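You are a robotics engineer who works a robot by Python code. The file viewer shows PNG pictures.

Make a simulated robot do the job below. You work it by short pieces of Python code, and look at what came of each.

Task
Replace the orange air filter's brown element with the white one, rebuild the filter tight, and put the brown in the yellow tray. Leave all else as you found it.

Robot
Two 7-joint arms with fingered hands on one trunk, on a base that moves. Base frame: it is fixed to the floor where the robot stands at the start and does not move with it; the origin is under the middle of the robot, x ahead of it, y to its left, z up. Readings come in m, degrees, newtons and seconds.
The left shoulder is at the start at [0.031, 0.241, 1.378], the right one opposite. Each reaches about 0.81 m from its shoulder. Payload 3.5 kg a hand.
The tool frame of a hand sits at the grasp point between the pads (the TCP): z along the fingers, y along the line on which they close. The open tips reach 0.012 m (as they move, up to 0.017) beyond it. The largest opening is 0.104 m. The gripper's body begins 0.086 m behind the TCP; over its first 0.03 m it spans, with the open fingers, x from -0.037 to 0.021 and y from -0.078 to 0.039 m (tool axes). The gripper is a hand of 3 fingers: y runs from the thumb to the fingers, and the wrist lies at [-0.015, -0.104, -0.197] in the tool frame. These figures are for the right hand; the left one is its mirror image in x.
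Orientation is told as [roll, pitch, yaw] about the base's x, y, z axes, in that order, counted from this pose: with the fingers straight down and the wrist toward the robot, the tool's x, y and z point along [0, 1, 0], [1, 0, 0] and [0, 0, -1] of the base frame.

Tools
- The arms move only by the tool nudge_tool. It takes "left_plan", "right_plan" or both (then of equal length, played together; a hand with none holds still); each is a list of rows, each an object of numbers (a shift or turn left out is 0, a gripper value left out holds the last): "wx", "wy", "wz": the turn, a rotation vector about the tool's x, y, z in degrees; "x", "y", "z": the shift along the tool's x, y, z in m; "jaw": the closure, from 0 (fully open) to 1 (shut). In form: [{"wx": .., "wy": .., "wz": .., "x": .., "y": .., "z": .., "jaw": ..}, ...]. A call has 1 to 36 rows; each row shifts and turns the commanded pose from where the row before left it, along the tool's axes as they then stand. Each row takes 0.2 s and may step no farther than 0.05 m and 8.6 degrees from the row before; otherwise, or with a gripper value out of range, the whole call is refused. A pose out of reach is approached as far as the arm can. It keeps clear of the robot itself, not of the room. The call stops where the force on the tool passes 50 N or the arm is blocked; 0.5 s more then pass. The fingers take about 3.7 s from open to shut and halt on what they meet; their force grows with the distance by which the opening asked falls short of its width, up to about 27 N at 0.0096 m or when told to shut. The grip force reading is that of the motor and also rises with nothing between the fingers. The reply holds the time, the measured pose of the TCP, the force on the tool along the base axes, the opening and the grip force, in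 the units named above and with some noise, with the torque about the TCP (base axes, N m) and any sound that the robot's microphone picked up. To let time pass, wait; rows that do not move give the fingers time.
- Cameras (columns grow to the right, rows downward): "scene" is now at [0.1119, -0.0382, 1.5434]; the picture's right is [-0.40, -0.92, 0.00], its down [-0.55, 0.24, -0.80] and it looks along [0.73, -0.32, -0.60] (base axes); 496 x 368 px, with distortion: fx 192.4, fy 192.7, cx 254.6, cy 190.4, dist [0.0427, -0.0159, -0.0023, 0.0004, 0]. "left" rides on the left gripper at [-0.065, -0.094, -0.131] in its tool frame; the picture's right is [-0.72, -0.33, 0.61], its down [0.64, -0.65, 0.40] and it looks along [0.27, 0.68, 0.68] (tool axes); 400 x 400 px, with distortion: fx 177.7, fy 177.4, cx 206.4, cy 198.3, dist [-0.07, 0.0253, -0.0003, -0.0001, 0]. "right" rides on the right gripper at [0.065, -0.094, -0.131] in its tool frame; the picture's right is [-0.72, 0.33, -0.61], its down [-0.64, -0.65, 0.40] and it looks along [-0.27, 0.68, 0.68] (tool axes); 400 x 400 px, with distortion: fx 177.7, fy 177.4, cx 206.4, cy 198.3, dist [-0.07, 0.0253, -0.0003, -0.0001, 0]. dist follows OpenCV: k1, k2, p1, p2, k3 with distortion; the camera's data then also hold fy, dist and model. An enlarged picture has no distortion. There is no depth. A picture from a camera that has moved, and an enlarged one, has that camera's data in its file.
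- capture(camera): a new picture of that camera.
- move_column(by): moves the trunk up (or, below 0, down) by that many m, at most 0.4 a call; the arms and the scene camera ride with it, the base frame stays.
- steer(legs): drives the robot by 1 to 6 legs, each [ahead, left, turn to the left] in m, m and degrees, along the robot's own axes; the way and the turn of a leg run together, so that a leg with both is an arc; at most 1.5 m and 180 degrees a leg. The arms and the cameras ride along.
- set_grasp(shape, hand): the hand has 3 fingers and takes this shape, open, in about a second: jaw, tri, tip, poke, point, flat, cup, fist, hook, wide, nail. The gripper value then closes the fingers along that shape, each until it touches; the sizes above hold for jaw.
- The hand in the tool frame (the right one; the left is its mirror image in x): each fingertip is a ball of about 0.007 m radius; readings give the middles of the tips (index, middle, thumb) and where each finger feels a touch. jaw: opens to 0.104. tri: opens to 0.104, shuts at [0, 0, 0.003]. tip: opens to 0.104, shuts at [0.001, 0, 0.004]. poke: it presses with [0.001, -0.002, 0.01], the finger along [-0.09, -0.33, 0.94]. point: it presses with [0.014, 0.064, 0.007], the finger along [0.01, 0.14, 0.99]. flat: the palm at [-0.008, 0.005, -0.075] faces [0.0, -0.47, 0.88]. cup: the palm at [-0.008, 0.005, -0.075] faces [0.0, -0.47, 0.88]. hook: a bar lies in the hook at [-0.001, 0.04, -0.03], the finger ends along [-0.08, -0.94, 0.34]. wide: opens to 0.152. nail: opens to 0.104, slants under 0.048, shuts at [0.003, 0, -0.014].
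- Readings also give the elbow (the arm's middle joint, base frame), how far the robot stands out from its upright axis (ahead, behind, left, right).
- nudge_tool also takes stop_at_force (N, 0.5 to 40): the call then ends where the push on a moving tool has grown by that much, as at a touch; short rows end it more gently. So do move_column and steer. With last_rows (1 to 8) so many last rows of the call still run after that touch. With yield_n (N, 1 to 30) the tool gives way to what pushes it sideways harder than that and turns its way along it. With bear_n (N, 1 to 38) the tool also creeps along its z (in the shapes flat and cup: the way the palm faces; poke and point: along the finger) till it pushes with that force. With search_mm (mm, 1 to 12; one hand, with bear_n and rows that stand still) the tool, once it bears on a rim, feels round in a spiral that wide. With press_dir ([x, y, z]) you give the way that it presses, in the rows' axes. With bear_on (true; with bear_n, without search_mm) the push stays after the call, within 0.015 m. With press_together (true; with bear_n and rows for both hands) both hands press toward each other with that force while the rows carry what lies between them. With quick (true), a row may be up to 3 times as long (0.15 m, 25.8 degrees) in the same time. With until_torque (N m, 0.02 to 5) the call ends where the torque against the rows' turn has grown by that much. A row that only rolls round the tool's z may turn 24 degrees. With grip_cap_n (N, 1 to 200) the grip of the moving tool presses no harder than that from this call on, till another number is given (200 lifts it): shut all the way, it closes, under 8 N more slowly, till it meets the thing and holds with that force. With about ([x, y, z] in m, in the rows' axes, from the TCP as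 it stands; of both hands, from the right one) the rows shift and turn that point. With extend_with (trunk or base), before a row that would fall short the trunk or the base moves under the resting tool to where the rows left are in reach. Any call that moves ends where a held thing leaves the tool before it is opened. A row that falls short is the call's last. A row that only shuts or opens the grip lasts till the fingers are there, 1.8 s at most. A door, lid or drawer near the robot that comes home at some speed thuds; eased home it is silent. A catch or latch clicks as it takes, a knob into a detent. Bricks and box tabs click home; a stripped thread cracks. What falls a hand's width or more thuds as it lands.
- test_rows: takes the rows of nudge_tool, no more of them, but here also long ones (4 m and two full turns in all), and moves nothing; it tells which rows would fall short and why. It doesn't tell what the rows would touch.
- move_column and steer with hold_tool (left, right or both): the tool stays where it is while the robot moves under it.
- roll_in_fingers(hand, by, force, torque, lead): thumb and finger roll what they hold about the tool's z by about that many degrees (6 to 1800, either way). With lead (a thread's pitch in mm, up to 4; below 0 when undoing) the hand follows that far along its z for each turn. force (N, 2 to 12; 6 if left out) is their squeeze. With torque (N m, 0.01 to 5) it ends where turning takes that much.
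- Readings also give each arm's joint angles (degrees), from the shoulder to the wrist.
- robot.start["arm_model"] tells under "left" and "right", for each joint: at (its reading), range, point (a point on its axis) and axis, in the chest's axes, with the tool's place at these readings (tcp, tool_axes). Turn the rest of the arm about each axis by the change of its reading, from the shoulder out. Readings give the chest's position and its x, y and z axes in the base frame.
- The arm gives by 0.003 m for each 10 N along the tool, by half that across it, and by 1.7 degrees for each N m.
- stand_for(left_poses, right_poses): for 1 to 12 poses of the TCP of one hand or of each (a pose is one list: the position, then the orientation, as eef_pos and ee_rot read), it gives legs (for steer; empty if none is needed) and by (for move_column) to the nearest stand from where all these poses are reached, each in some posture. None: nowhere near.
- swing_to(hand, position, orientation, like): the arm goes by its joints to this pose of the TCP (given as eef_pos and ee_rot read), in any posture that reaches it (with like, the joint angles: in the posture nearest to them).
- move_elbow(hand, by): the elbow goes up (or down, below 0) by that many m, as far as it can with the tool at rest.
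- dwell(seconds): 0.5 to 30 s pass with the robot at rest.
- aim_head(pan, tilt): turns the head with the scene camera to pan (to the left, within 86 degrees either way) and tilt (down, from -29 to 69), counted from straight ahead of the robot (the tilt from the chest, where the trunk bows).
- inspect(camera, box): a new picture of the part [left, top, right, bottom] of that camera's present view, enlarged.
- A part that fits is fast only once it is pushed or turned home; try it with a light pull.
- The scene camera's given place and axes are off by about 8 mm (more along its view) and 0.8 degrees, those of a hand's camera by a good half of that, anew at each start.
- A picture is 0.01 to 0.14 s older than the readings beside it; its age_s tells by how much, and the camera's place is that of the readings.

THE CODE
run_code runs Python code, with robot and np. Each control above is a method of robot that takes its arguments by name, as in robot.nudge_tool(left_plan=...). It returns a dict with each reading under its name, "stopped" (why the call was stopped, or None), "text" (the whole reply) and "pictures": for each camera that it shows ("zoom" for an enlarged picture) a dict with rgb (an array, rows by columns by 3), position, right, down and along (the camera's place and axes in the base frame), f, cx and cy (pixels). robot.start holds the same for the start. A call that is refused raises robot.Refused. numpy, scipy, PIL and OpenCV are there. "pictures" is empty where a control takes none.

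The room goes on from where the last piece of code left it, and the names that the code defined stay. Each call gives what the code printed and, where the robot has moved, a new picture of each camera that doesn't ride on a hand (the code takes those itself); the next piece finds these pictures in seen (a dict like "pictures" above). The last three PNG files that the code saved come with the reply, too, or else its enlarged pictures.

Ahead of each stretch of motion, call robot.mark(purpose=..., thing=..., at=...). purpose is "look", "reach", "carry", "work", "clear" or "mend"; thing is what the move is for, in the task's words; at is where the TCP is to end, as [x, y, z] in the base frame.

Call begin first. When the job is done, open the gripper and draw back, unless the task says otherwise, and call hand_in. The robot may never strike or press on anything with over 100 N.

Request:
begin()

```text
The code runs in /workdir/runs/start0.
clock: 0.0
left_eef_pos: [0.3994, 0.0929, 1.0536]
left_ee_rot: [-0.1, 0.1, 0.0]
left_force: [-0.3, -0.2, 0.2]
left_ft_torque: [-0.02, -0.03, 0.01]
left_opening: 0.1036
left_grip_force: 0.1
left_shape: jaw
left_fingertips: [[-0.0068, 0.0587, 0.003], [0.0113, 0.0588, 0.0034], [-0.0001, -0.0589, 0.0025]]
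left_joint angles: [13.3, 3.6, -31.7, 124.6, -10.4, -100.7, 28.4]
left_elbow: [0.1136, 0.2449, 1.0845]
right_eef_pos: [0.3156, -0.2595, 1.0322]
right_ee_rot: [0.0, 0.0, 0.0]
right_force: [-0.9, 0.2, 0.4]
right_ft_torque: [0.01, -0.06, -0.01]
right_opening: 0.1037
right_grip_force: 0.0
right_shape: jaw
right_fingertips: [[0.0063, 0.0578, 0.003], [-0.0111, 0.0589, 0.0035], [0.0001, -0.0596, 0.0017]]
right_joint angles: [-15.5, 28.1, -3.1, 143.5, 13.5, -85.6, 24.1]
right_elbow: [-0.0195, -0.3775, 1.1158]
trunk travel left (down, up): [-0.473, 0.281]
robot x, y, heading: [0.0001, -0.0007, 0.1]
stands out: [0.475, 0.24, 0.314, 0.449]
chest position: [0.0113, -0.001, 1.3781]
chest axes: [[0.9995, 0.0, -0.0308], [0.0, 1.0, 0.0], [0.0308, 0.0, 0.9995]]
head pan, tilt: [-23.6, 36.7]
at 0 s; pictures: scene
```

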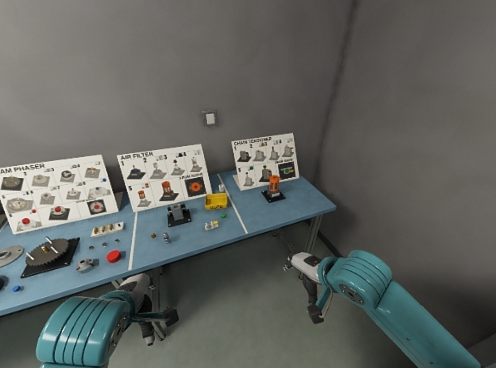

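```python
from PIL import Image
import json
print(robot.start.keys())
print(robot.start.get('arm_model'))
p=robot.start['pictures']['scene']
print({k:v for k,v in p.items() if k!='rgb'})
def save(pic,name,scale=1):
    im=Image.fromarray(np.asarray(pic['rgb']).astype(np.uint8))
    if scale!=1: im=im.resize((int(im.width*scale),int(im.height*scale)),Image.LANCZOS)
    im.save(name)
r=robot.inspect(camera='scene',box=[110,130,310,280]); z=r['pictures']['zoom']; save(z,'a.png'); print({k:v for k,v in z.items() if k!='rgb'}, z['rgb'].shape)
r=robot.inspect(camera='scene',box=[112,138,216,216]); z=r['pictures']['zoom']; save(z,'b.png')
r=robot.inspect(camera='scene',box=[222,128,322,208]); z=r['pictures']['zoom']; save(z,'c.png')
```

```text
dict_keys(['stopped', 'text', 'clock', 'left_eef_pos', 'left_ee_rot', 'left_force', 'left_ft_torque', 'left_opening', 'left_grip_force', 'left_shape', 'left_fingertips', 'left_joint angles', 'left_elbow', 'right_eef_pos', 'right_ee_rot', 'right_force', 'right_ft_torque', 'right_opening', 'right_grip_force', 'right_shape', 'right_fingertips', 'right_joint angles', 'right_elbow', 'trunk travel left (down, up)', 'robot x, y, heading', 'stands out', 'chest position', 'chest axes', 'head pan, tilt', 'pictures', 'arm_model'])
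{'left': {'at': [13.28, 3.61, -31.72, 124.56, -10.44, -100.65, 28.43], 'range': [[-66.0, 170.0], [-23.0, 147.0], [-147.0, 147.0], [2.0, 144.0], [-164.0, 164.0], [-115.0, 115.0], [-172.0, 172.0]], 'point': [[0.02, 0.1735, 0.0], [0.02, 0.2405, 0.0], [0.0407, 0.2462, -0.0879], [0.1131, 0.2444, -0.2883], [0.1819, 0.1957, -0.2475], [0.2875, 0.1071, -0.1178], [0.322, 0.1071, -0.1607]], 'axis': [[0.0, -1.0, 0.0], [0.9733, 0.0, 0.2296], [-0.2292, -0.063, 0.9713], [-0.4995, -0.8489, -0.1729], [-0.5581, 0.4679, -0.6853], [-0.3712, -0.8794, -0.2982], [-0.6262, -0.0001, 0.7797]], 'slides': [False, False, False, False, False, False, False], 'tcp': [0.398, 0.092, -0.3117], 'tool_axes': [[0.0001, 1.0, 0.0001], [0.9995, -0.0001, 0.0309], [0.0309, 0.0001, -0.9995]]}, 'right': {'at': [-15.46, 28.13, -3.1, 143.5, 13.46, -85.61, 24.08], 'range': [[-66.0, 170.0], [-23.0, 147.0], [-147.0, 147.0], [2.0, 144.0], [-164.0, 164.0], [-115.0, 115.0], [-172.0, 172.0]], 'point': [[0.02, -0.1735, 0.0], [0.02, -0.2405, 0.0], [-0.0013, -0.2832, -0.0769], [-0.0235, -0.3814, -0.2647], [0.0621, -0.352, -0.2405], [0.2054, -0.2749, -0.1439], [0.2399, -0.2749, -0.1868]], 'axis': [[0.0, -1.0, 0.0], [-0.9638, 0.0, 0.2666], [-0.2351, -0.4715, -0.8499], [0.1776, -0.8806, 0.4394], [0.7574, 0.4074, 0.5103], [0.3189, -0.9127, 0.2553], [0.6261, 0.0007, -0.7798]], 'slides': [False, False, False, False, False, False, False], 'tcp': [0.3159, -0.2597, -0.3378], 'tool_axes': [[-0.0008, 1.0, 0.0002], [0.9995, 0.0008, 0.0307], [0.0307, 0.0002, -0.9995]]}}
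{'position': array([ 0.1119, -0.0382,  1.5434]), 'right': array([-0.4005, -0.9163,  0.    ]), 'down': array([-0.5472,  0.2392, -0.8021]), 'along': array([ 0.735 , -0.3212, -0.5972]), 'f': 192.4, 'cx': 254.6, 'cy': 190.4, 'fy': 192.7, 'dist': array([ 0.0427, -0.0159, -0.0023,  0.0004,  0.    ]), 'model': 'radial', 'age_s': 0.087}
{'position': array([ 0.1119, -0.0382,  1.5434]), 'right': array([-0.4005, -0.9163,  0.    ]), 'down': array([-0.5472,  0.2392, -0.8021]), 'along': array([ 0.735 , -0.3212, -0.5972]), 'f': 477.1, 'cx': 355.7, 'cy': 148.2, 'age_s': 0.087} (369, 496, 3)
at 0 s; pictures: a.png, b.png, c.png
```

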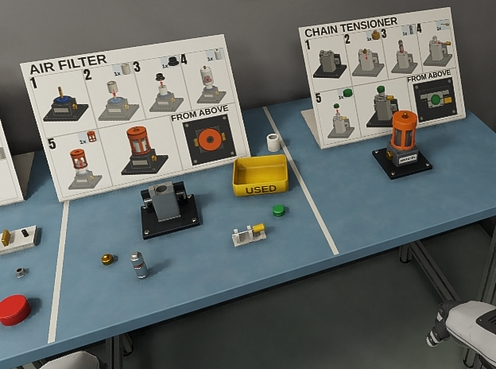

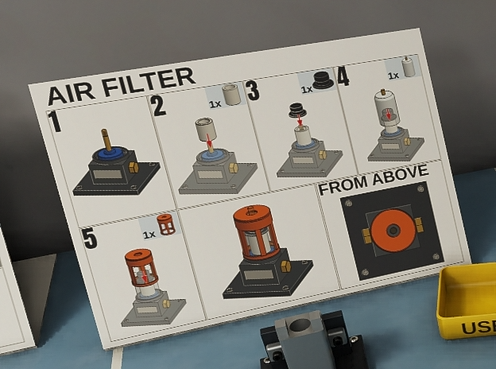

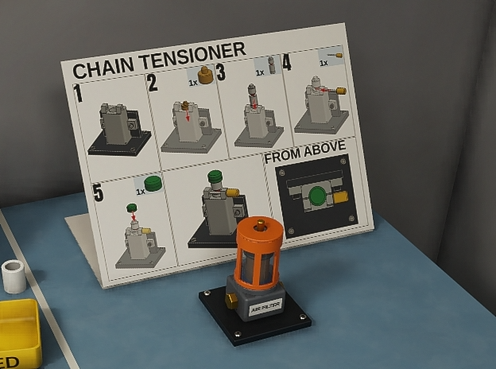

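```python
def zoom(box,name,cam='scene',scale=2):
    r=robot.inspect(camera=cam,box=box); z=r['pictures']['zoom']; save(z,name,scale); return z
zoom([118,148,170,188],'a.png'); zoom([160,142,212,182],'b.png'); zoom([126,174,188,214],'c.png')
```

```text
at 0 s; pictures: a.png, b.png, c.png
```

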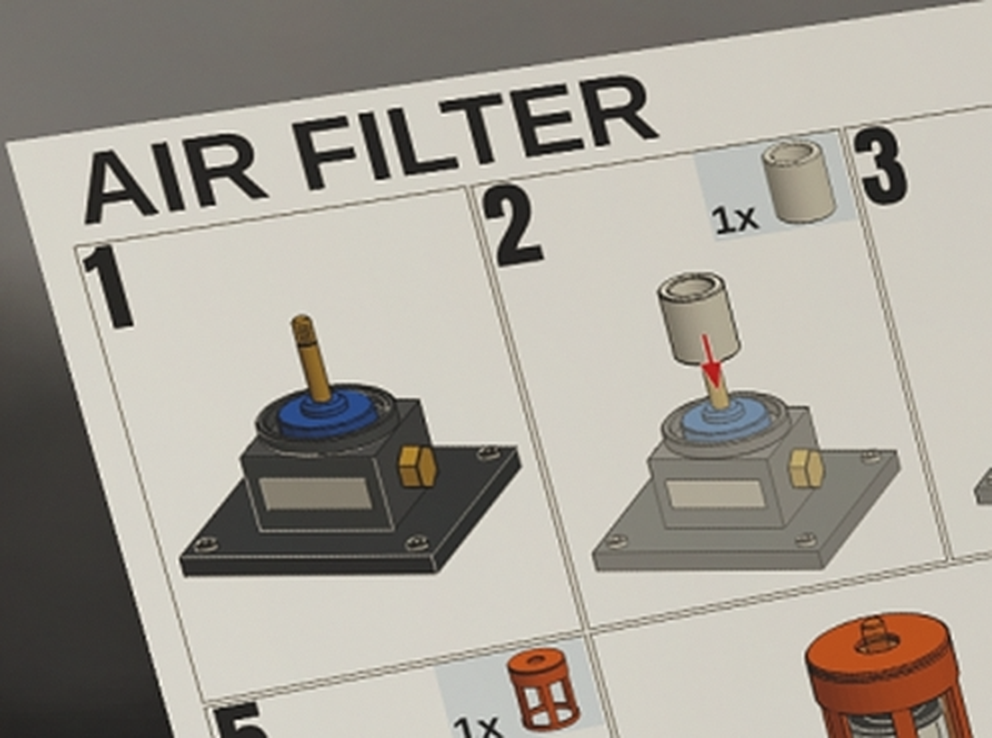

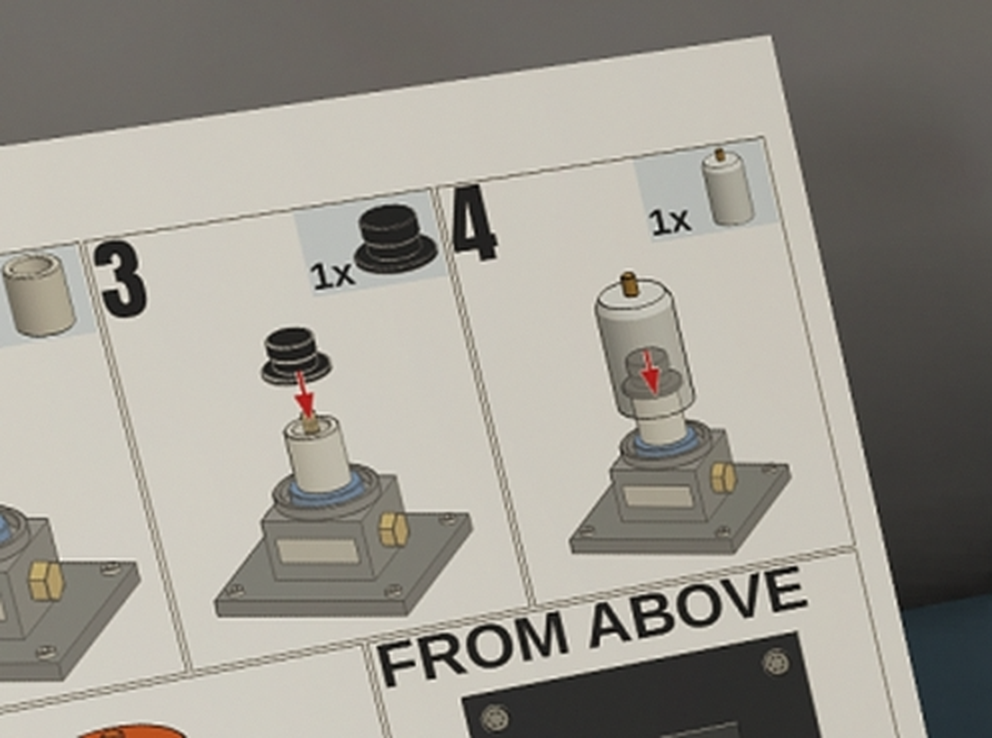

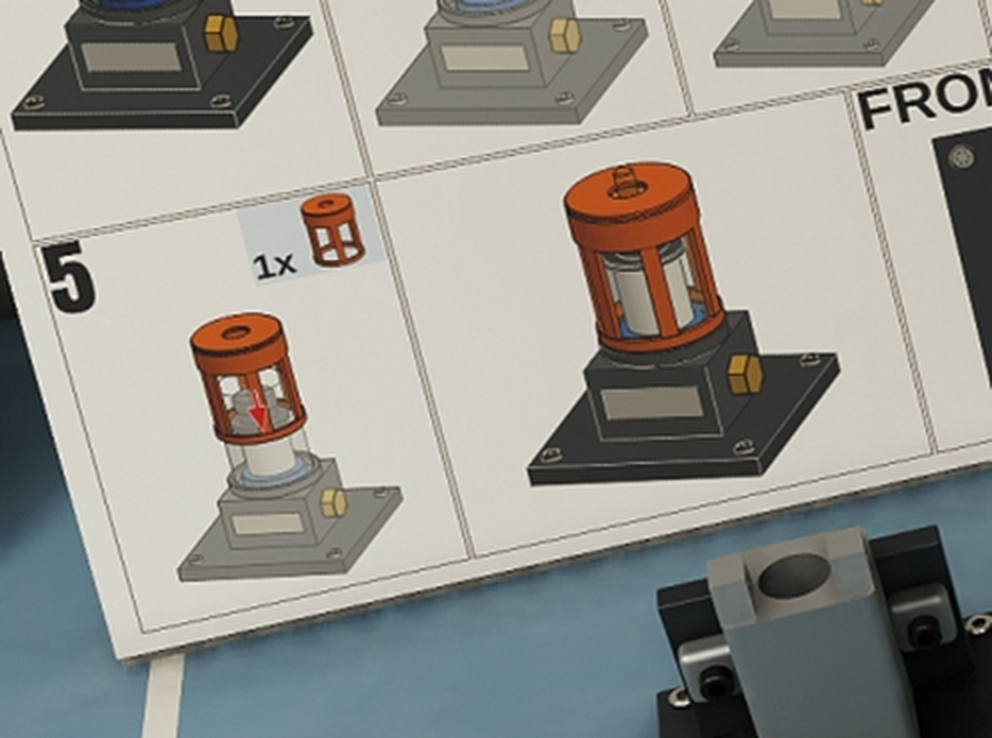

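```python
z1=zoom([254,170,294,206],'a.png'); z2=zoom([198,178,240,214],'b.png'); save(robot.capture(camera='scene')['pictures']['scene'],'c.png',2)
print({k:v for k,v in z1.items() if k!='rgb'})
print({k:v for k,v in z2.items() if k!='rgb'})
```

```text
{'position': array([ 0.1119, -0.0382,  1.5434]), 'right': array([-0.4005, -0.9163,  0.    ]), 'down': array([-0.5472,  0.2392, -0.8021]), 'along': array([ 0.735 , -0.3212, -0.5972]), 'f': 1973.3, 'cx': 49.0, 'cy': 208.9, 'age_s': 0.087}
{'position': array([ 0.1119, -0.0382,  1.5434]), 'right': array([-0.4005, -0.9163,  0.    ]), 'down': array([-0.5472,  0.2392, -0.8021]), 'along': array([ 0.735 , -0.3212, -0.5972]), 'f': 1977.9, 'cx': 612.9, 'cy': 126.8, 'age_s': 0.087}
at 0 s; pictures: a.png, b.png, c.png
```

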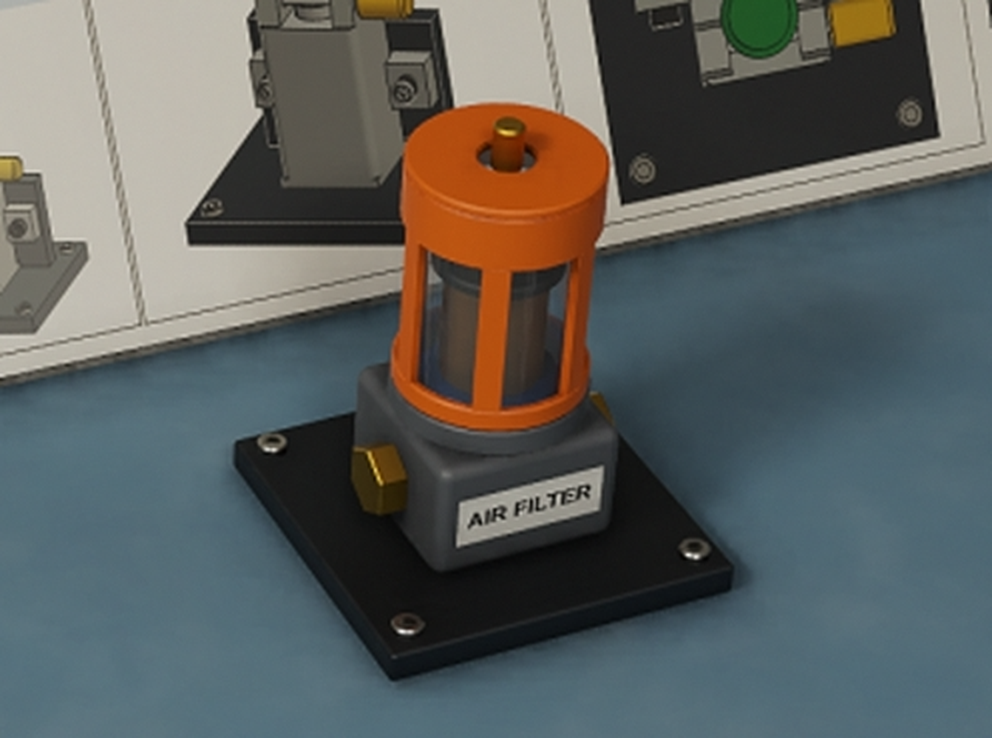

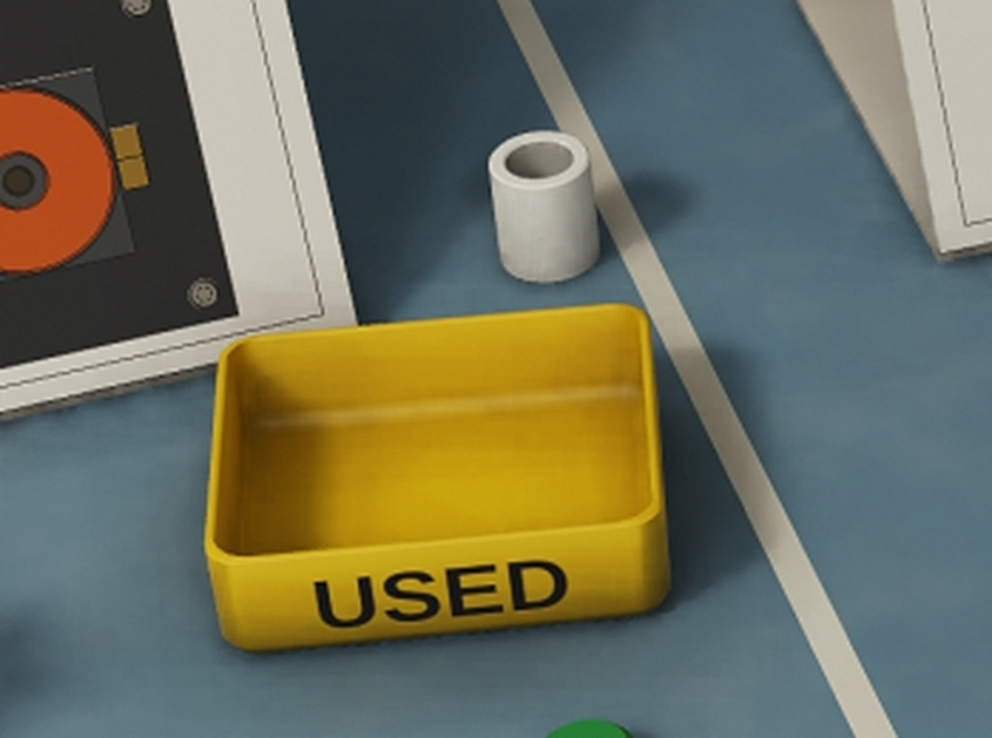

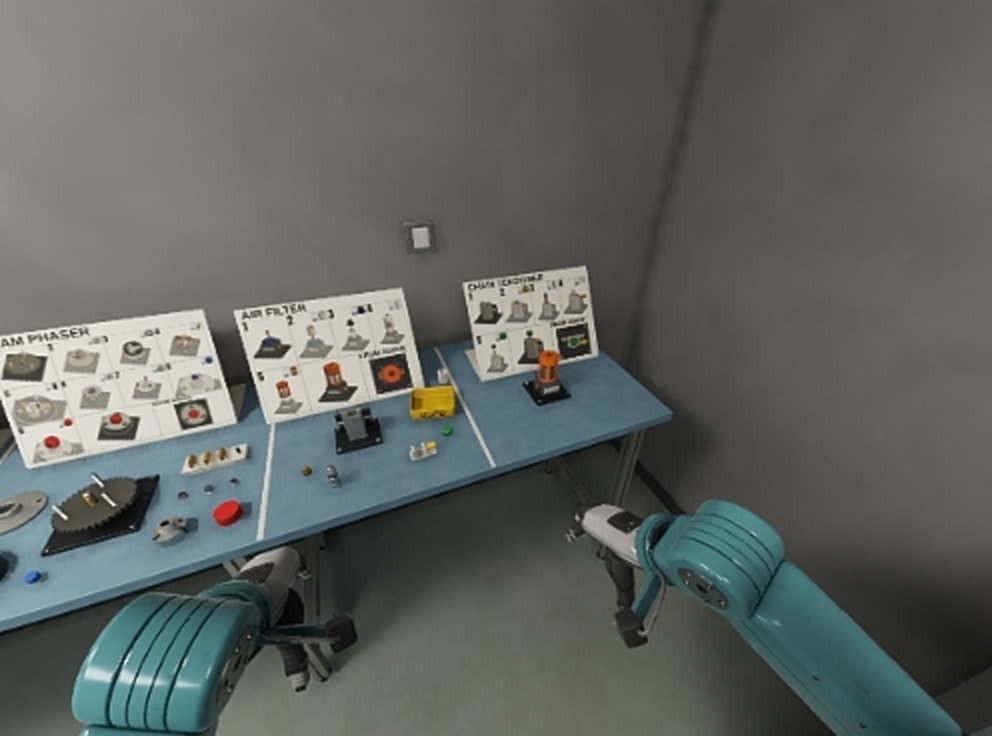

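```python
L0=robot.capture(camera='left')['pictures']['left']; R0=robot.capture(camera='right')['pictures']['right']
S0=robot.capture(camera='scene')['pictures']['scene']
save(L0,'a.png',2); save(R0,'b.png',2)
for q in (L0,R0): print({k:v for k,v in q.items() if k!='rgb'})
```

```text
{'position': array([0.3064, 0.0269, 1.1871]), 'right': array([-0.3286, -0.7191, -0.6123]), 'down': array([-0.6523,  0.6417, -0.4034]), 'along': array([ 0.6831,  0.2668, -0.6799]), 'f': 177.7, 'cx': 206.4, 'cy': 198.3, 'fy': 177.4, 'dist': array([-0.07  ,  0.0253, -0.0003, -0.0001,  0.    ]), 'model': 'radial', 'age_s': 0.11}
{'position': array([ 0.222 , -0.1957,  1.1635]), 'right': array([ 0.326 , -0.7186,  0.6143]), 'down': array([-0.6525, -0.6413, -0.4039]), 'along': array([ 0.6841, -0.2692, -0.6779]), 'f': 177.7, 'cx': 206.4, 'cy': 198.3, 'fy': 177.4, 'dist': array([-0.07  ,  0.0253, -0.0003, -0.0001,  0.    ]), 'model': 'radial', 'age_s': 0.116}
at 0 s; pictures: a.png, b.png
```

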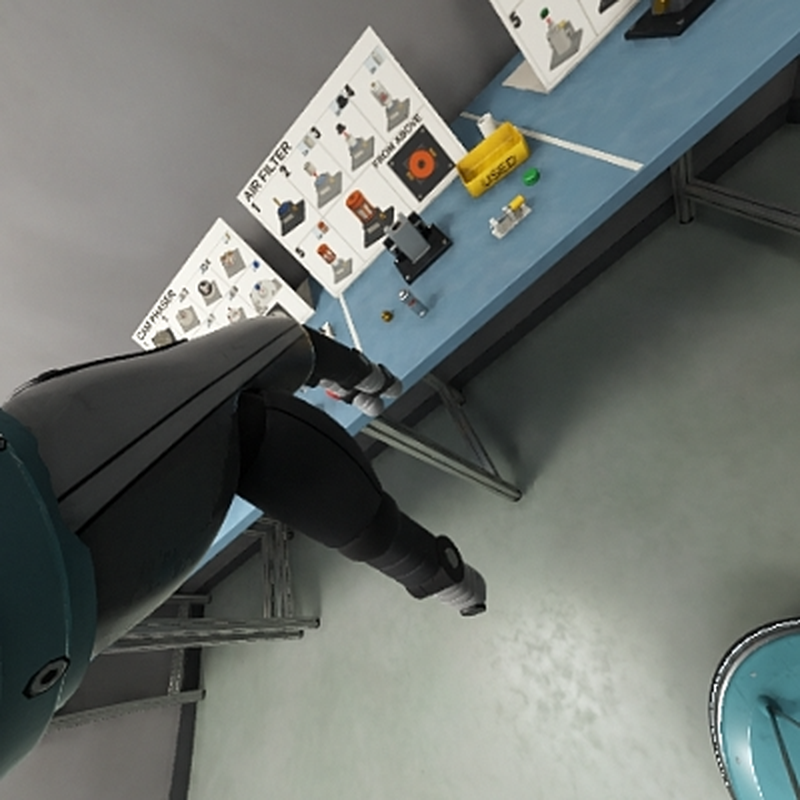

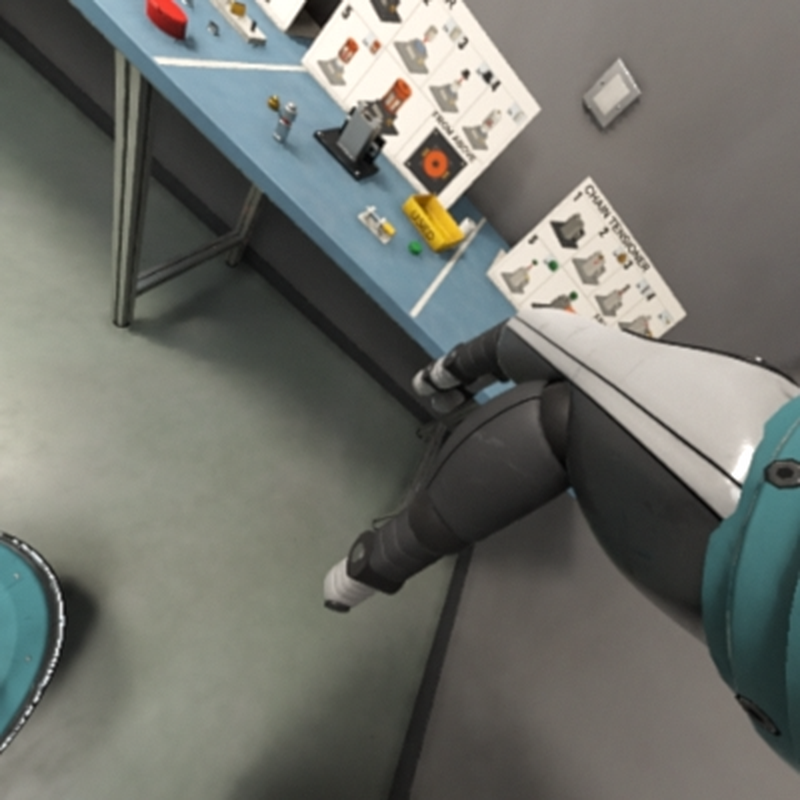

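```python
import cv2
from scipy.spatial.transform import Rotation as Rot
np.set_printoptions(precision=4,suppress=True,linewidth=160)
def camR(p):
    M=np.stack([p['right'],p['down'],p['along']],1).astype(float)
    u,s,vt=np.linalg.svd(M); return u@vt
def K(p): return np.array([[p['f'],0,p['cx']],[0,p.get('fy',p['f']),p['cy']],[0,0,1.]])
def ray(p,uv,s=1):
    uv=(np.array(uv,float)+0.5)/s-0.5
    d=p.get('dist',None)
    n=cv2.undistortPoints(uv.reshape(1,1,2),K(p),np.array(d,float) if d is not None else None).ravel()
    v=camR(p)@np.array([n[0],n[1],1.]); return np.array(p['position'],float),v/np.linalg.norm(v)
def proj(p,X,s=1):
    X=np.atleast_2d(np.array(X,float)); Xc=(X-p['position'])@camR(p)
    d=p.get('dist',None)
    uv,_=cv2.projectPoints(Xc.reshape(-1,1,3),np.zeros(3),np.zeros(3),K(p),np.array(d,float) if d is not None else None)
    return (uv.reshape(-1,2)+0.5)*s-0.5
def tri(rays):
    A=np.zeros((3,3));b=np.zeros(3)
    for o,v in rays:
        P=np.eye(3)-np.outer(v,v);A+=P;b+=P@o
    X=np.linalg.solve(A,b)
    return X,[round(float(np.linalg.norm(np.cross(X-o,v))),4) for o,v in rays]
def onz(p,uv,z,s=1):
    o,v=ray(p,uv,s); return o+v*(z-o[2])/v[2]
print('tape end',tri([ray(S0,(493,466),2),ray(L0,(641,167),2),ray(R0,(414,315),2)]))
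print('green',tri([ray(S0,(447,431),2),ray(L0,(531,177),2),ray(R0,(416,247),2)]))
print('brass',tri([ray(S0,(307,471),2),ray(L0,(387,316),2),ray(R0,(273,102),2)]))
print('tape2',tri([ray(S0,(260,540),2),ray(R0,(156,61),2)]))
```

```text
tape end (array([ 0.703 , -0.2587,  0.8261]), [0.0081, 0.0023, 0.0074])
green (array([ 0.8563, -0.1892,  0.8333]), [0.0081, 0.0022, 0.0068])
brass (array([0.8665, 0.1463, 0.8281]), [0.0111, 0.0072, 0.0044])
tape2 (array([0.7372, 0.248 , 0.8029]), [0.0084, 0.0084])
at 0 s; pictures: none, as the robot has not moved
```

```python
zt=0.82
for n,uv in dict(cornerFR=(673,413),edge1=(493,467),edge2=(260,543),edge3=(0,620),backR=(600,345),cardL=(482,381),cardR=(599,357),cardAF_R=(425,388)).items():
    print(n,onz(S0,uv,zt,2))
for n,uv in dict(pl=(235,462),pf=(395,680),pr=(733,588)).items(): print(n,onz(z1,uv,zt,2))
for n,uv in dict(el=(549,255),trayFL=(230,650),trayFR=(668,605)).items(): print(n,onz(z2,uv,zt,2))
c=(onz(z1,(235,462),zt,2)+onz(z1,(733,588),zt,2))/2; print(c)
for h in (0,0.05,0.1,0.12,0.13,0.14,0.15): print(h,proj(z1,c+[0,0,h],2))
```

```text
cornerFR [ 0.6807 -0.7884  0.82  ]
edge1 [ 0.7003 -0.2512  0.82  ]
edge2 [0.7068 0.2442 0.82  ]
edge3 [0.7234 0.6394 0.82  ]
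backR [ 1.0717 -0.8114  0.82  ]
cardL [ 1.0386 -0.348   0.82  ]
cardR [ 1.0069 -0.7634  0.82  ]
cardAF_R [ 1.0746 -0.1751  0.82  ]
pl [ 0.9654 -0.4563  0.82  ]
pf [ 0.8556 -0.4544  0.82  ]
pr [ 0.8529 -0.563   0.82  ]
el [ 1.0848 -0.2371  0.82  ]
trayFL [ 0.9459 -0.1092  0.82  ]
trayFR [ 0.9161 -0.2229  0.82  ]
[ 0.9091 -0.5096  0.82  ]
0 [[478.8478 523.6964]]
0.05 [[488.8097 387.5602]]
0.1 [[499.3078 244.0976]]
0.12 [[503.667  184.5272]]
0.13 [[505.8823 154.2532]]
0.14 [[508.122  123.6462]]
0.15 [[510.3865  92.7007]]
at 0 s; pictures: none, as the robot has not moved
```

```python
for n,uv in dict(w1=(640,478),w2=(676,515)).items(): print(n,onz(S0,uv,0,2))
for n,uv in dict(w1=(388,795),w2=(456,555),leg=(122,325),leg2=(236,264),back=(330,362),basefront=(63,620),b2=(30,550),b3=(30,730)).items(): print(n,onz(R0,uv,0,2))
for n,uv in dict(leg=(520,497),leg2=(686,222)).items(): print(n,onz(L0,uv,0,2))
zoom([396,268,496,368],'a.png',scale=1); zoom([230,190,400,320],'b.png',scale=2)
r=robot.stand_for(left_poses=[[0.909,-0.51,0.90,0,0,0],[0.909,-0.51,0.98,0,0,0],[1.085,-0.237,0.845,0,0,0],[0.97,-0.17,0.86,0,0,0]],right_poses=[[0.909,-0.51,0.94,0,0,0],[0.909,-0.51,1.05,0,0,0],[0.80,-0.66,0.88,0,0,0]])
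print(r['text'])
```

```text
w1 [ 1.0089 -1.1409 -0.    ]
w2 [ 0.7754 -1.1532  0.    ]
w1 [ 0.1153 -1.138   0.    ]
w2 [ 0.8578 -1.1533  0.    ]
leg [0.789  0.3034 0.    ]
leg2 [1.2903 0.2834 0.    ]
back [ 1.2216 -0.2497  0.    ]
basefront [ 0.1599 -0.1579  0.    ]
b2 [ 0.2362 -0.0056  0.    ]
b3 [ 0.0148 -0.2558  0.    ]
leg [ 0.7873  0.3067 -0.    ]
leg2 [ 1.2381 -0.7623  0.    ]
legs: [[0.525, -0.375, 0.0]]
by: -0.1
at 0 s; pictures: scene, a.png, b.png
```

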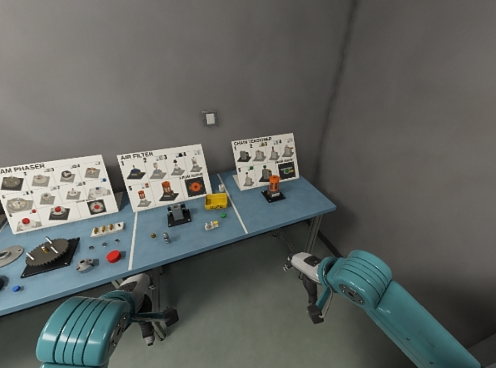

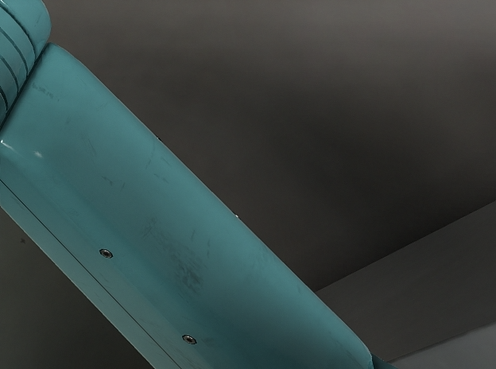

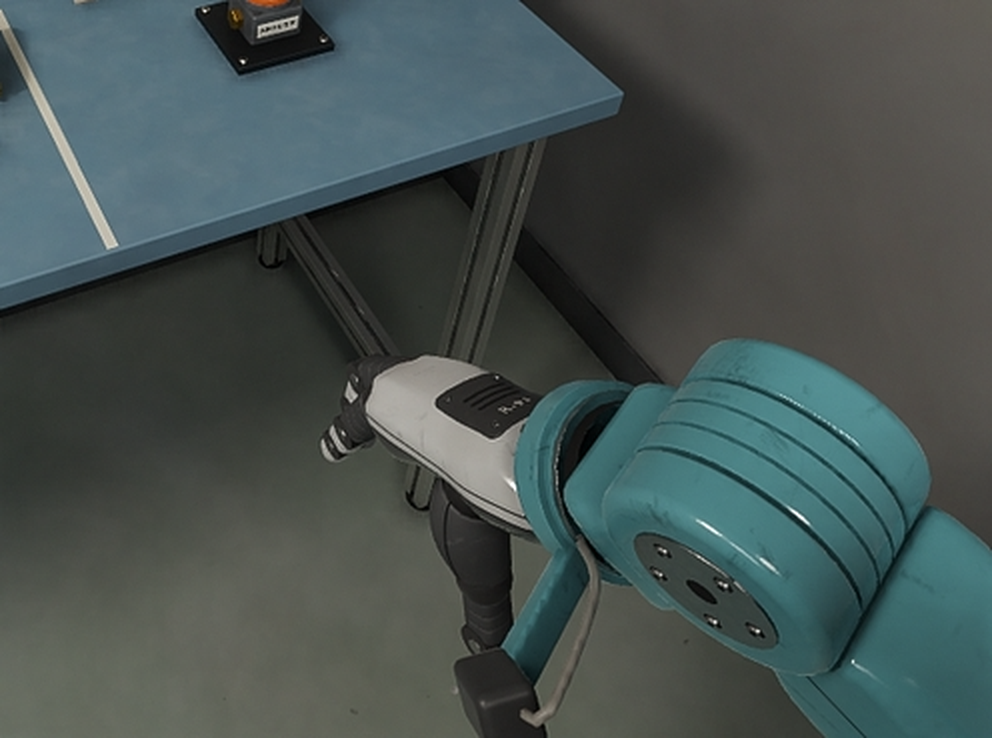

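```python
from scipy.optimize import least_squares
AM=robot.start['arm_model']
R0T=np.array([[0,1,0],[1,0,0],[0,0,-1.]]).T
def rpy2R(rpy): return Rot.from_euler('xyz',rpy,degrees=True).as_matrix()@R0T
def R2rpy(R): return Rot.from_matrix(R@R0T.T).as_euler('xyz',degrees=True)
def fk(h,q):
    m=AM[h]; R=np.eye(3); t=np.zeros(3); el=None
    for i in range(7):
        a=np.array(m['axis'][i]);a/=np.linalg.norm(a); p=np.array(m['point'][i])
        if i==3: el=R@p+t
        Ri=Rot.from_rotvec(a*np.radians(q[i]-m['at'][i])).as_matrix()
        t=R@(p-Ri@p)+t; R=R@Ri
    return R@np.array(m['tcp'])+t, R@np.array(m['tool_axes']).T, el
CH=np.array(robot.start['chest axes']).T
def ik(h,P,rpy,chest,q0=None,CHm=None):
    CHm=CH if CHm is None else CHm
    m=AM[h]; lo,hi=np.array(m['range']).T
    Pc=CHm.T@(np.array(P)-chest); Rc=CHm.T@rpy2R(rpy)
    q0=np.array(m['at'] if q0 is None else q0,float)
    def f(q):
        p,R,_=fk(h,q)
        return np.r_[(p-Pc)*1000,np.degrees(Rot.from_matrix(R@Rc.T).as_rotvec())*3,0.3*((q-(lo+hi)/2)/((hi-lo)/2))**3]
    s=least_squares(f,np.clip(q0,lo+3.1,hi-3.1),bounds=(lo+3,hi-3),max_nfev=60)
    return s.x,np.linalg.norm(s.fun[:6])
import time
t0=time.time()
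for chest in ([0.50,-0.36,1.378],[0.50,-0.36,1.30]):
    chest=np.array(chest); print(chest)
    for h,P,yaws in (('right',[0.909,-0.51,0.94],[-90,-60,-30,0,30,60,90,120,150]),('right',[0.909,-0.51,1.05],[0,30,60,90]),('right',[0.8,-0.66,0.88],[0,30,60]),('left',[1.085,-0.237,0.84],[0,-30]),('left',[0.909,-0.51,0.90],[0,-30,-60])):
        print(h,P,[(y,round(ik(h,P,[0,0,y],chest)[1],1)) for y in yaws])
print(time.time()-t0)
```

```text
[ 0.5   -0.36   1.378]
right [0.909, -0.51, 0.94] [(-90, np.float64(0.0)), (-60, np.float64(0.0)), (-30, np.float64(0.0)), (0, np.float64(0.0)), (30, np.float64(0.0)), (60, np.float64(0.0)), (90, np.float64(0.0)), (120, np.float64(0.0)), (150, np.float64(0.0))]
right [0.909, -0.51, 1.05] [(0, np.float64(0.0)), (30, np.float64(0.0)), (60, np.float64(0.0)), (90, np.float64(0.0))]
right [0.8, -0.66, 0.88] [(0, np.float64(0.0)), (30, np.float64(0.0)), (60, np.float64(0.0))]
left [1.085, -0.237, 0.84] [(0, np.float64(0.0)), (-30, np.float64(7.7))]
left [0.909, -0.51, 0.9] [(0, np.float64(0.0)), (-30, np.float64(0.0)), (-60, np.float64(0.0))]
[ 0.5  -0.36  1.3 ]
right [0.909, -0.51, 0.94] [(-90, np.float64(22.0)), (-60, np.float64(0.0)), (-30, np.float64(0.0)), (0, np.float64(0.0)), (30, np.float64(0.0)), (60, np.float64(0.0)), (90, np.float64(0.0)), (120, np.float64(0.0)), (150, np.float64(0.0))]
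right [0.909, -0.51, 1.05] [(0, np.float64(0.0)), (30, np.float64(0.0)), (60, np.float64(0.0)), (90, np.float64(0.0))]
right [0.8, -0.66, 0.88] [(0, np.float64(0.0)), (30, np.float64(0.0)), (60, np.float64(0.0))]
left [1.085, -0.237, 0.84] [(0, np.float64(0.0)), (-30, np.float64(0.0))]
left [0.909, -0.51, 0.9] [(0, np.float64(0.0)), (-30, np.float64(0.0)), (-60, np.float64(0.0))]
5.558055877685547
at 0 s; pictures: none, as the robot has not moved
```

```python
def brief(r,hs=('left','right')):
    global last
    last=r
    print('t',r.get('clock'),'stopped:',r.get('stopped'))
    for h in hs:
        print(' ',h,'pos',r[h+'_eef_pos'],'rot',r[h+'_ee_rot'],'F',r[h+'_force'],'T',r[h+'_ft_torque'],'open',r[h+'_opening'],'grip',r[h+'_grip_force'])
robot.mark(purpose='reach',thing='orange air filter',at=[0.806,-0.62,0.98])
r=robot.steer(legs=[[0.49,-0.36,0]]); brief(r)
r=robot.move_column(by=-0.05); brief(r)
r=robot.aim_head(pan=-8,tilt=54); print(r['text']); last=r
```

```text
t 3.6 stopped: None
  left pos [0.8834, -0.2726, 1.0549] rot [0.0, 0.0, -0.5] F [0.2, -0.5, -0.3] T [0.0, -0.01, 0.01] open 0.1036 grip 0.1
  right pos [0.7978, -0.6231, 1.0315] rot [0.0, 0.0, -0.4] F [0.3, 0.3, 0.1] T [-0.02, -0.02, 0.0] open 0.1037 grip 0.1
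t 4.8 stopped: None
  left pos [0.885, -0.2728, 1.0045] rot [-0.1, 0.0, -0.5] F [-0.9, 0.3, 0.1] T [-0.01, -0.03, 0.02] open 0.1036 grip 0.0
  right pos [0.8005, -0.6257, 0.9777] rot [0.2, 0.5, -0.4] F [0.4, 0.1, 0.4] T [0.0, 0.02, 0.01] open 0.1037 grip 0.1
clock: 6.0
left_eef_pos: [0.8852, -0.2728, 1.0041]
left_ee_rot: [0.0, 0.0, -0.5]
left_force: [0.1, -0.2, 0.2]
left_ft_torque: [0.01, -0.01, 0.0]
left_opening: 0.1036
left_grip_force: 0.0
left_shape: jaw
left_fingertips: [[-0.0068, 0.0587, 0.003], [0.0113, 0.0588, 0.0034], [-0.0001, -0.0589, 0.0025]]
left_joint angles: [8.9, -4.3, -26.6, 125.9, -17.0, -98.7, 18.7]
left_elbow: [0.5808, -0.1544, 1.0345]
right_eef_pos: [0.8006, -0.626, 0.9773]
right_ee_rot: [0.2, 0.5, -0.4]
right_force: [0.3, 0.2, -0.1]
right_ft_torque: [0.0, 0.0, -0.02]
right_opening: 0.1037
right_grip_force: 0.1
right_shape: jaw
right_fingertips: [[0.0063, 0.0578, 0.003], [-0.0111, 0.0589, 0.0035], [0.0001, -0.0596, 0.0017]]
right_joint angles: [-15.8, 26.9, -2.1, 143.7, 13.4, -85.3, 22.7]
right_elbow: [0.4614, -0.7392, 1.0669]
trunk travel left (down, up): [-0.423, 0.331]
robot x, y, heading: [0.4818, -0.3622, -0.9]
stands out: [0.476, 0.24, 0.297, 0.443]
chest position: [0.5018, -0.3615, 1.3285]
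chest axes: [[0.9987, -0.0085, -0.0502], [0.0085, 1.0, 0.0], [0.0502, -0.0004, 0.9987]]
head pan, tilt: [-8.0, 54.0]
at 6 s; pictures: scene
```

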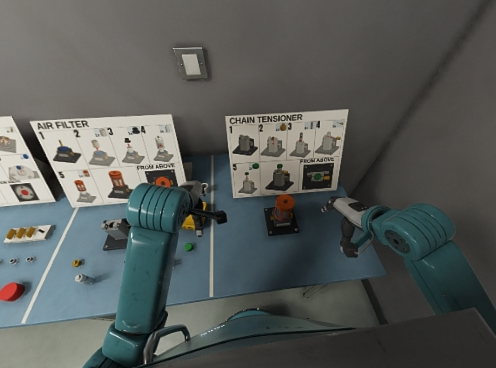

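```python
def cap(c): return robot.capture(camera=c)['pictures'][c]
def meta(p): print({k:v for k,v in p.items() if k!='rgb'})
S1=cap('scene');L1=cap('left');R1=cap('right')
save(L1,'a.png',2);save(R1,'b.png',2)
z3=zoom([252,190,312,240],'c.png'); meta(z3); meta(L1); meta(R1)
```

```text
{'position': array([ 0.596 , -0.3737,  1.467 ]), 'right': array([-0.1484, -0.9889,  0.    ]), 'down': array([-0.7997,  0.12  , -0.5883]), 'along': array([ 0.5818, -0.0873, -0.8087]), 'f': 1422.6, 'cx': 46.0, 'cy': 3.0, 'age_s': 0.11}
{'position': array([ 0.7912, -0.3393,  1.1368]), 'right': array([-0.3323, -0.7165, -0.6135]), 'down': array([-0.6473,  0.6463, -0.4042]), 'along': array([ 0.686 ,  0.2628, -0.6785]), 'f': 177.7, 'cx': 206.4, 'cy': 198.3, 'fy': 177.4, 'dist': array([-0.07  ,  0.0253, -0.0003, -0.0001,  0.    ]), 'model': 'radial', 'age_s': 0.1}
{'position': array([ 0.7087, -0.5596,  1.1109]), 'right': array([ 0.3258, -0.724 ,  0.6081]), 'down': array([-0.661 , -0.6343, -0.401 ]), 'along': array([ 0.676 , -0.2712, -0.6851]), 'f': 177.7, 'cx': 206.4, 'cy': 198.3, 'fy': 177.4, 'dist': array([-0.07  ,  0.0253, -0.0003, -0.0001,  0.    ]), 'model': 'radial', 'age_s': 0.106}
at 6 s; pictures: a.png, b.png, c.png
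```

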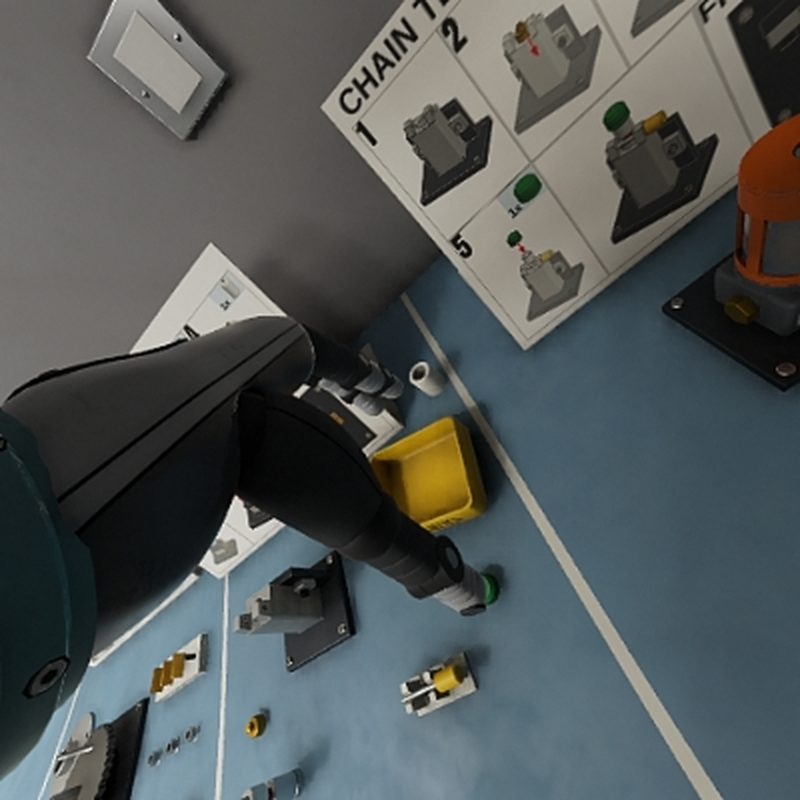

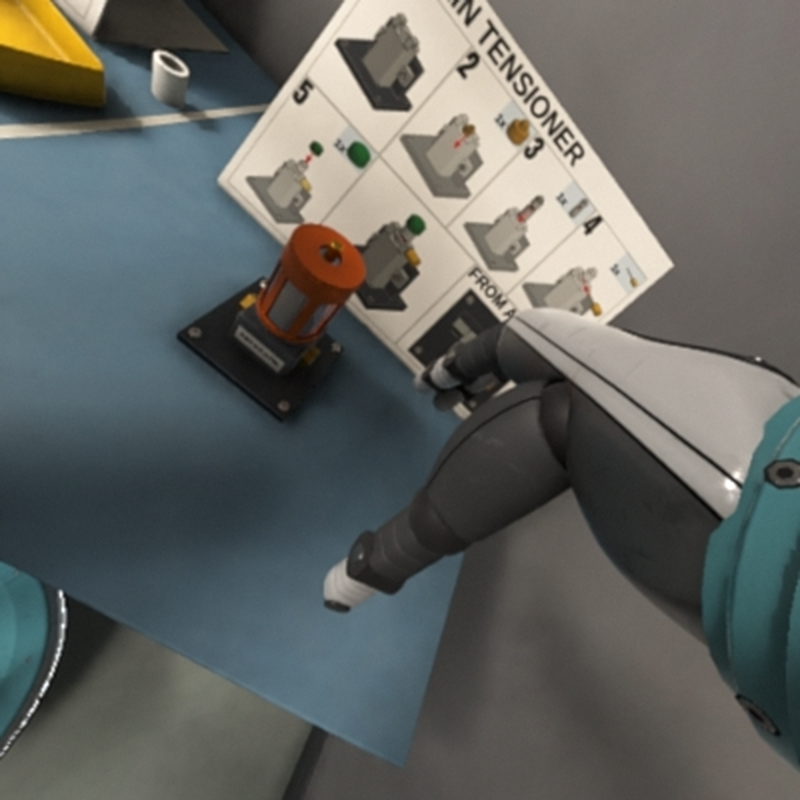

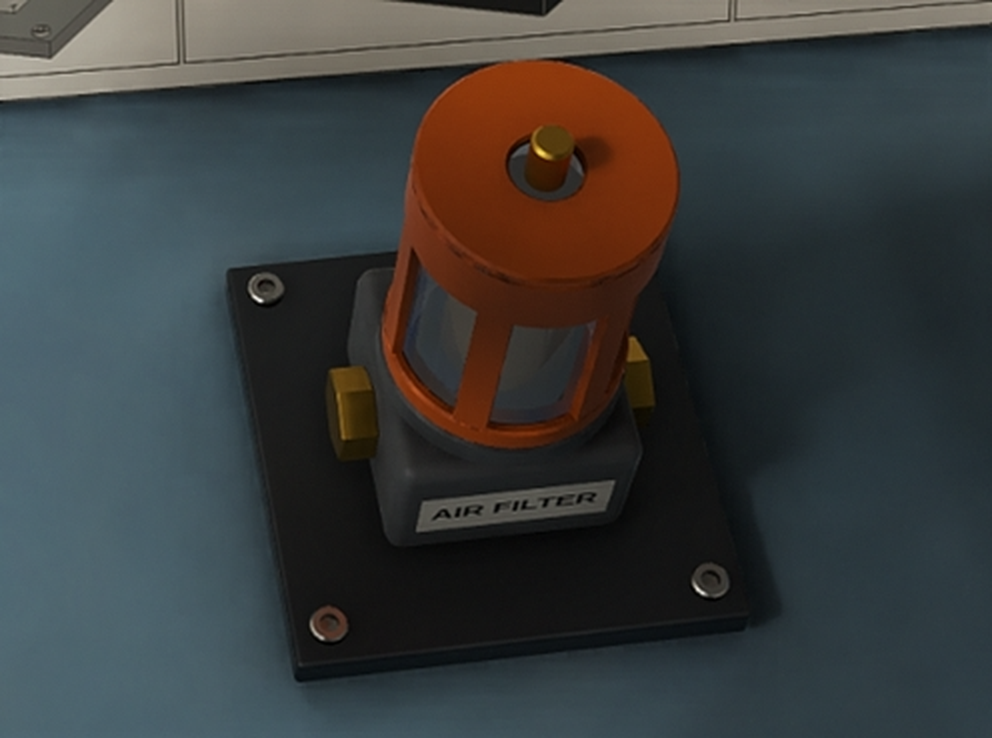

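```python
zr1=zoom([80,105,195,220],'a.png','right'); zl1=zoom([290,90,400,200],'b.png','left'); zl1b=zoom([170,140,280,250],'c.png','left')
meta(zr1);meta(zl1);meta(zl1b)
```

```text
{'position': array([ 0.7087, -0.5596,  1.1109]), 'right': array([ 0.3258, -0.724 ,  0.6081]), 'down': array([-0.661 , -0.6343, -0.401 ]), 'along': array([ 0.676 , -0.2712, -0.6851]), 'f': 590.7, 'cx': 438.0, 'cy': 324.5, 'age_s': 0.106}
{'position': array([ 0.7912, -0.3393,  1.1368]), 'right': array([-0.3323, -0.7165, -0.6135]), 'down': array([-0.6473,  0.6463, -0.4042]), 'along': array([ 0.686 ,  0.2628, -0.6785]), 'f': 599.0, 'cx': -286.0, 'cy': 388.3, 'age_s': 0.1}
{'position': array([ 0.7912, -0.3393,  1.1368]), 'right': array([-0.3323, -0.7165, -0.6135]), 'down': array([-0.6473,  0.6463, -0.4042]), 'along': array([ 0.686 ,  0.2628, -0.6785]), 'f': 633.5, 'cx': 131.8, 'cy': 211.9, 'age_s': 0.1}
at 6 s; pictures: a.png, b.png, c.png
```

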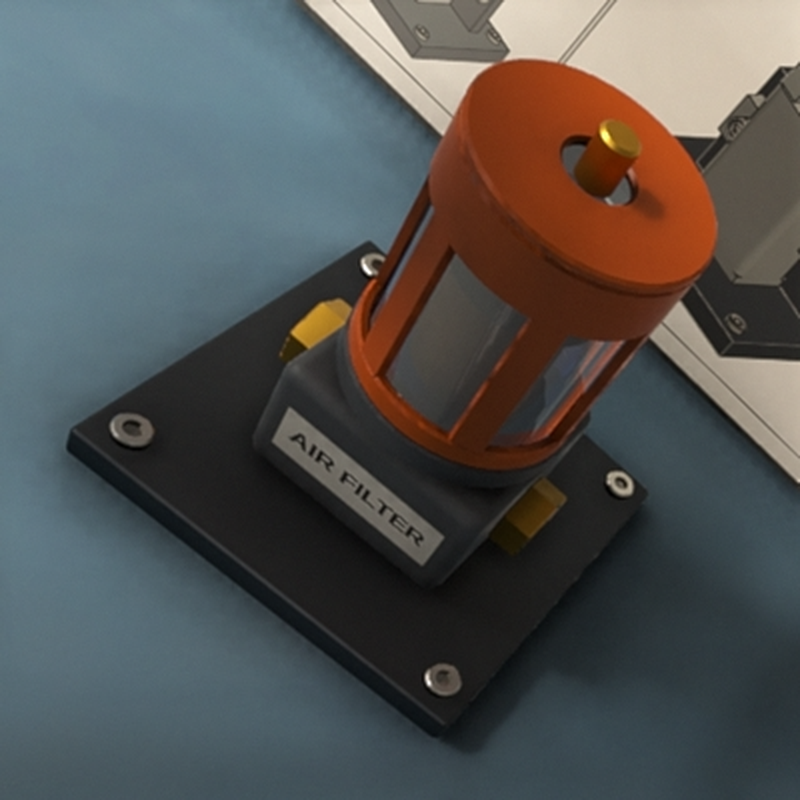

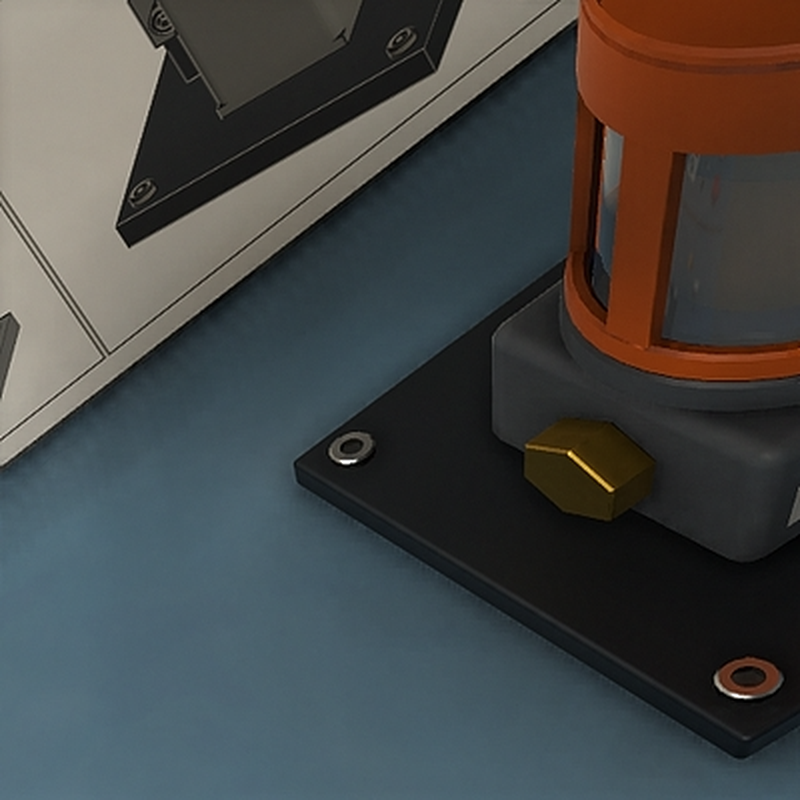

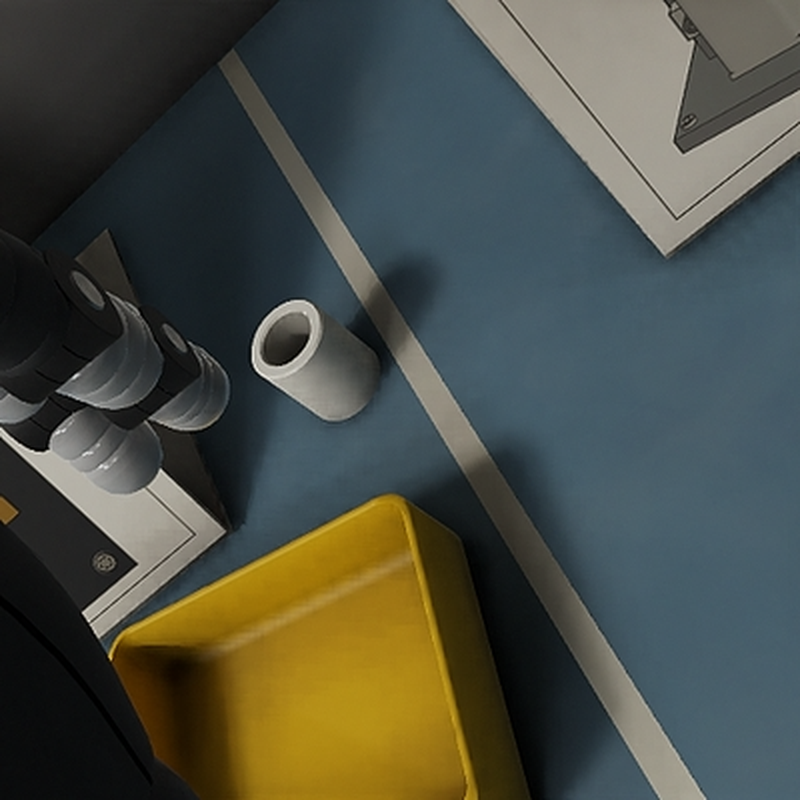

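```python
zr1b=zoom([55,5,165,115],'a.png','right'); z4=zoom([188,146,268,206],'b.png'); z5=zoom([220,104,356,204],'c.png')
```

```text
at 6 s; pictures: a.png, b.png, c.png
```

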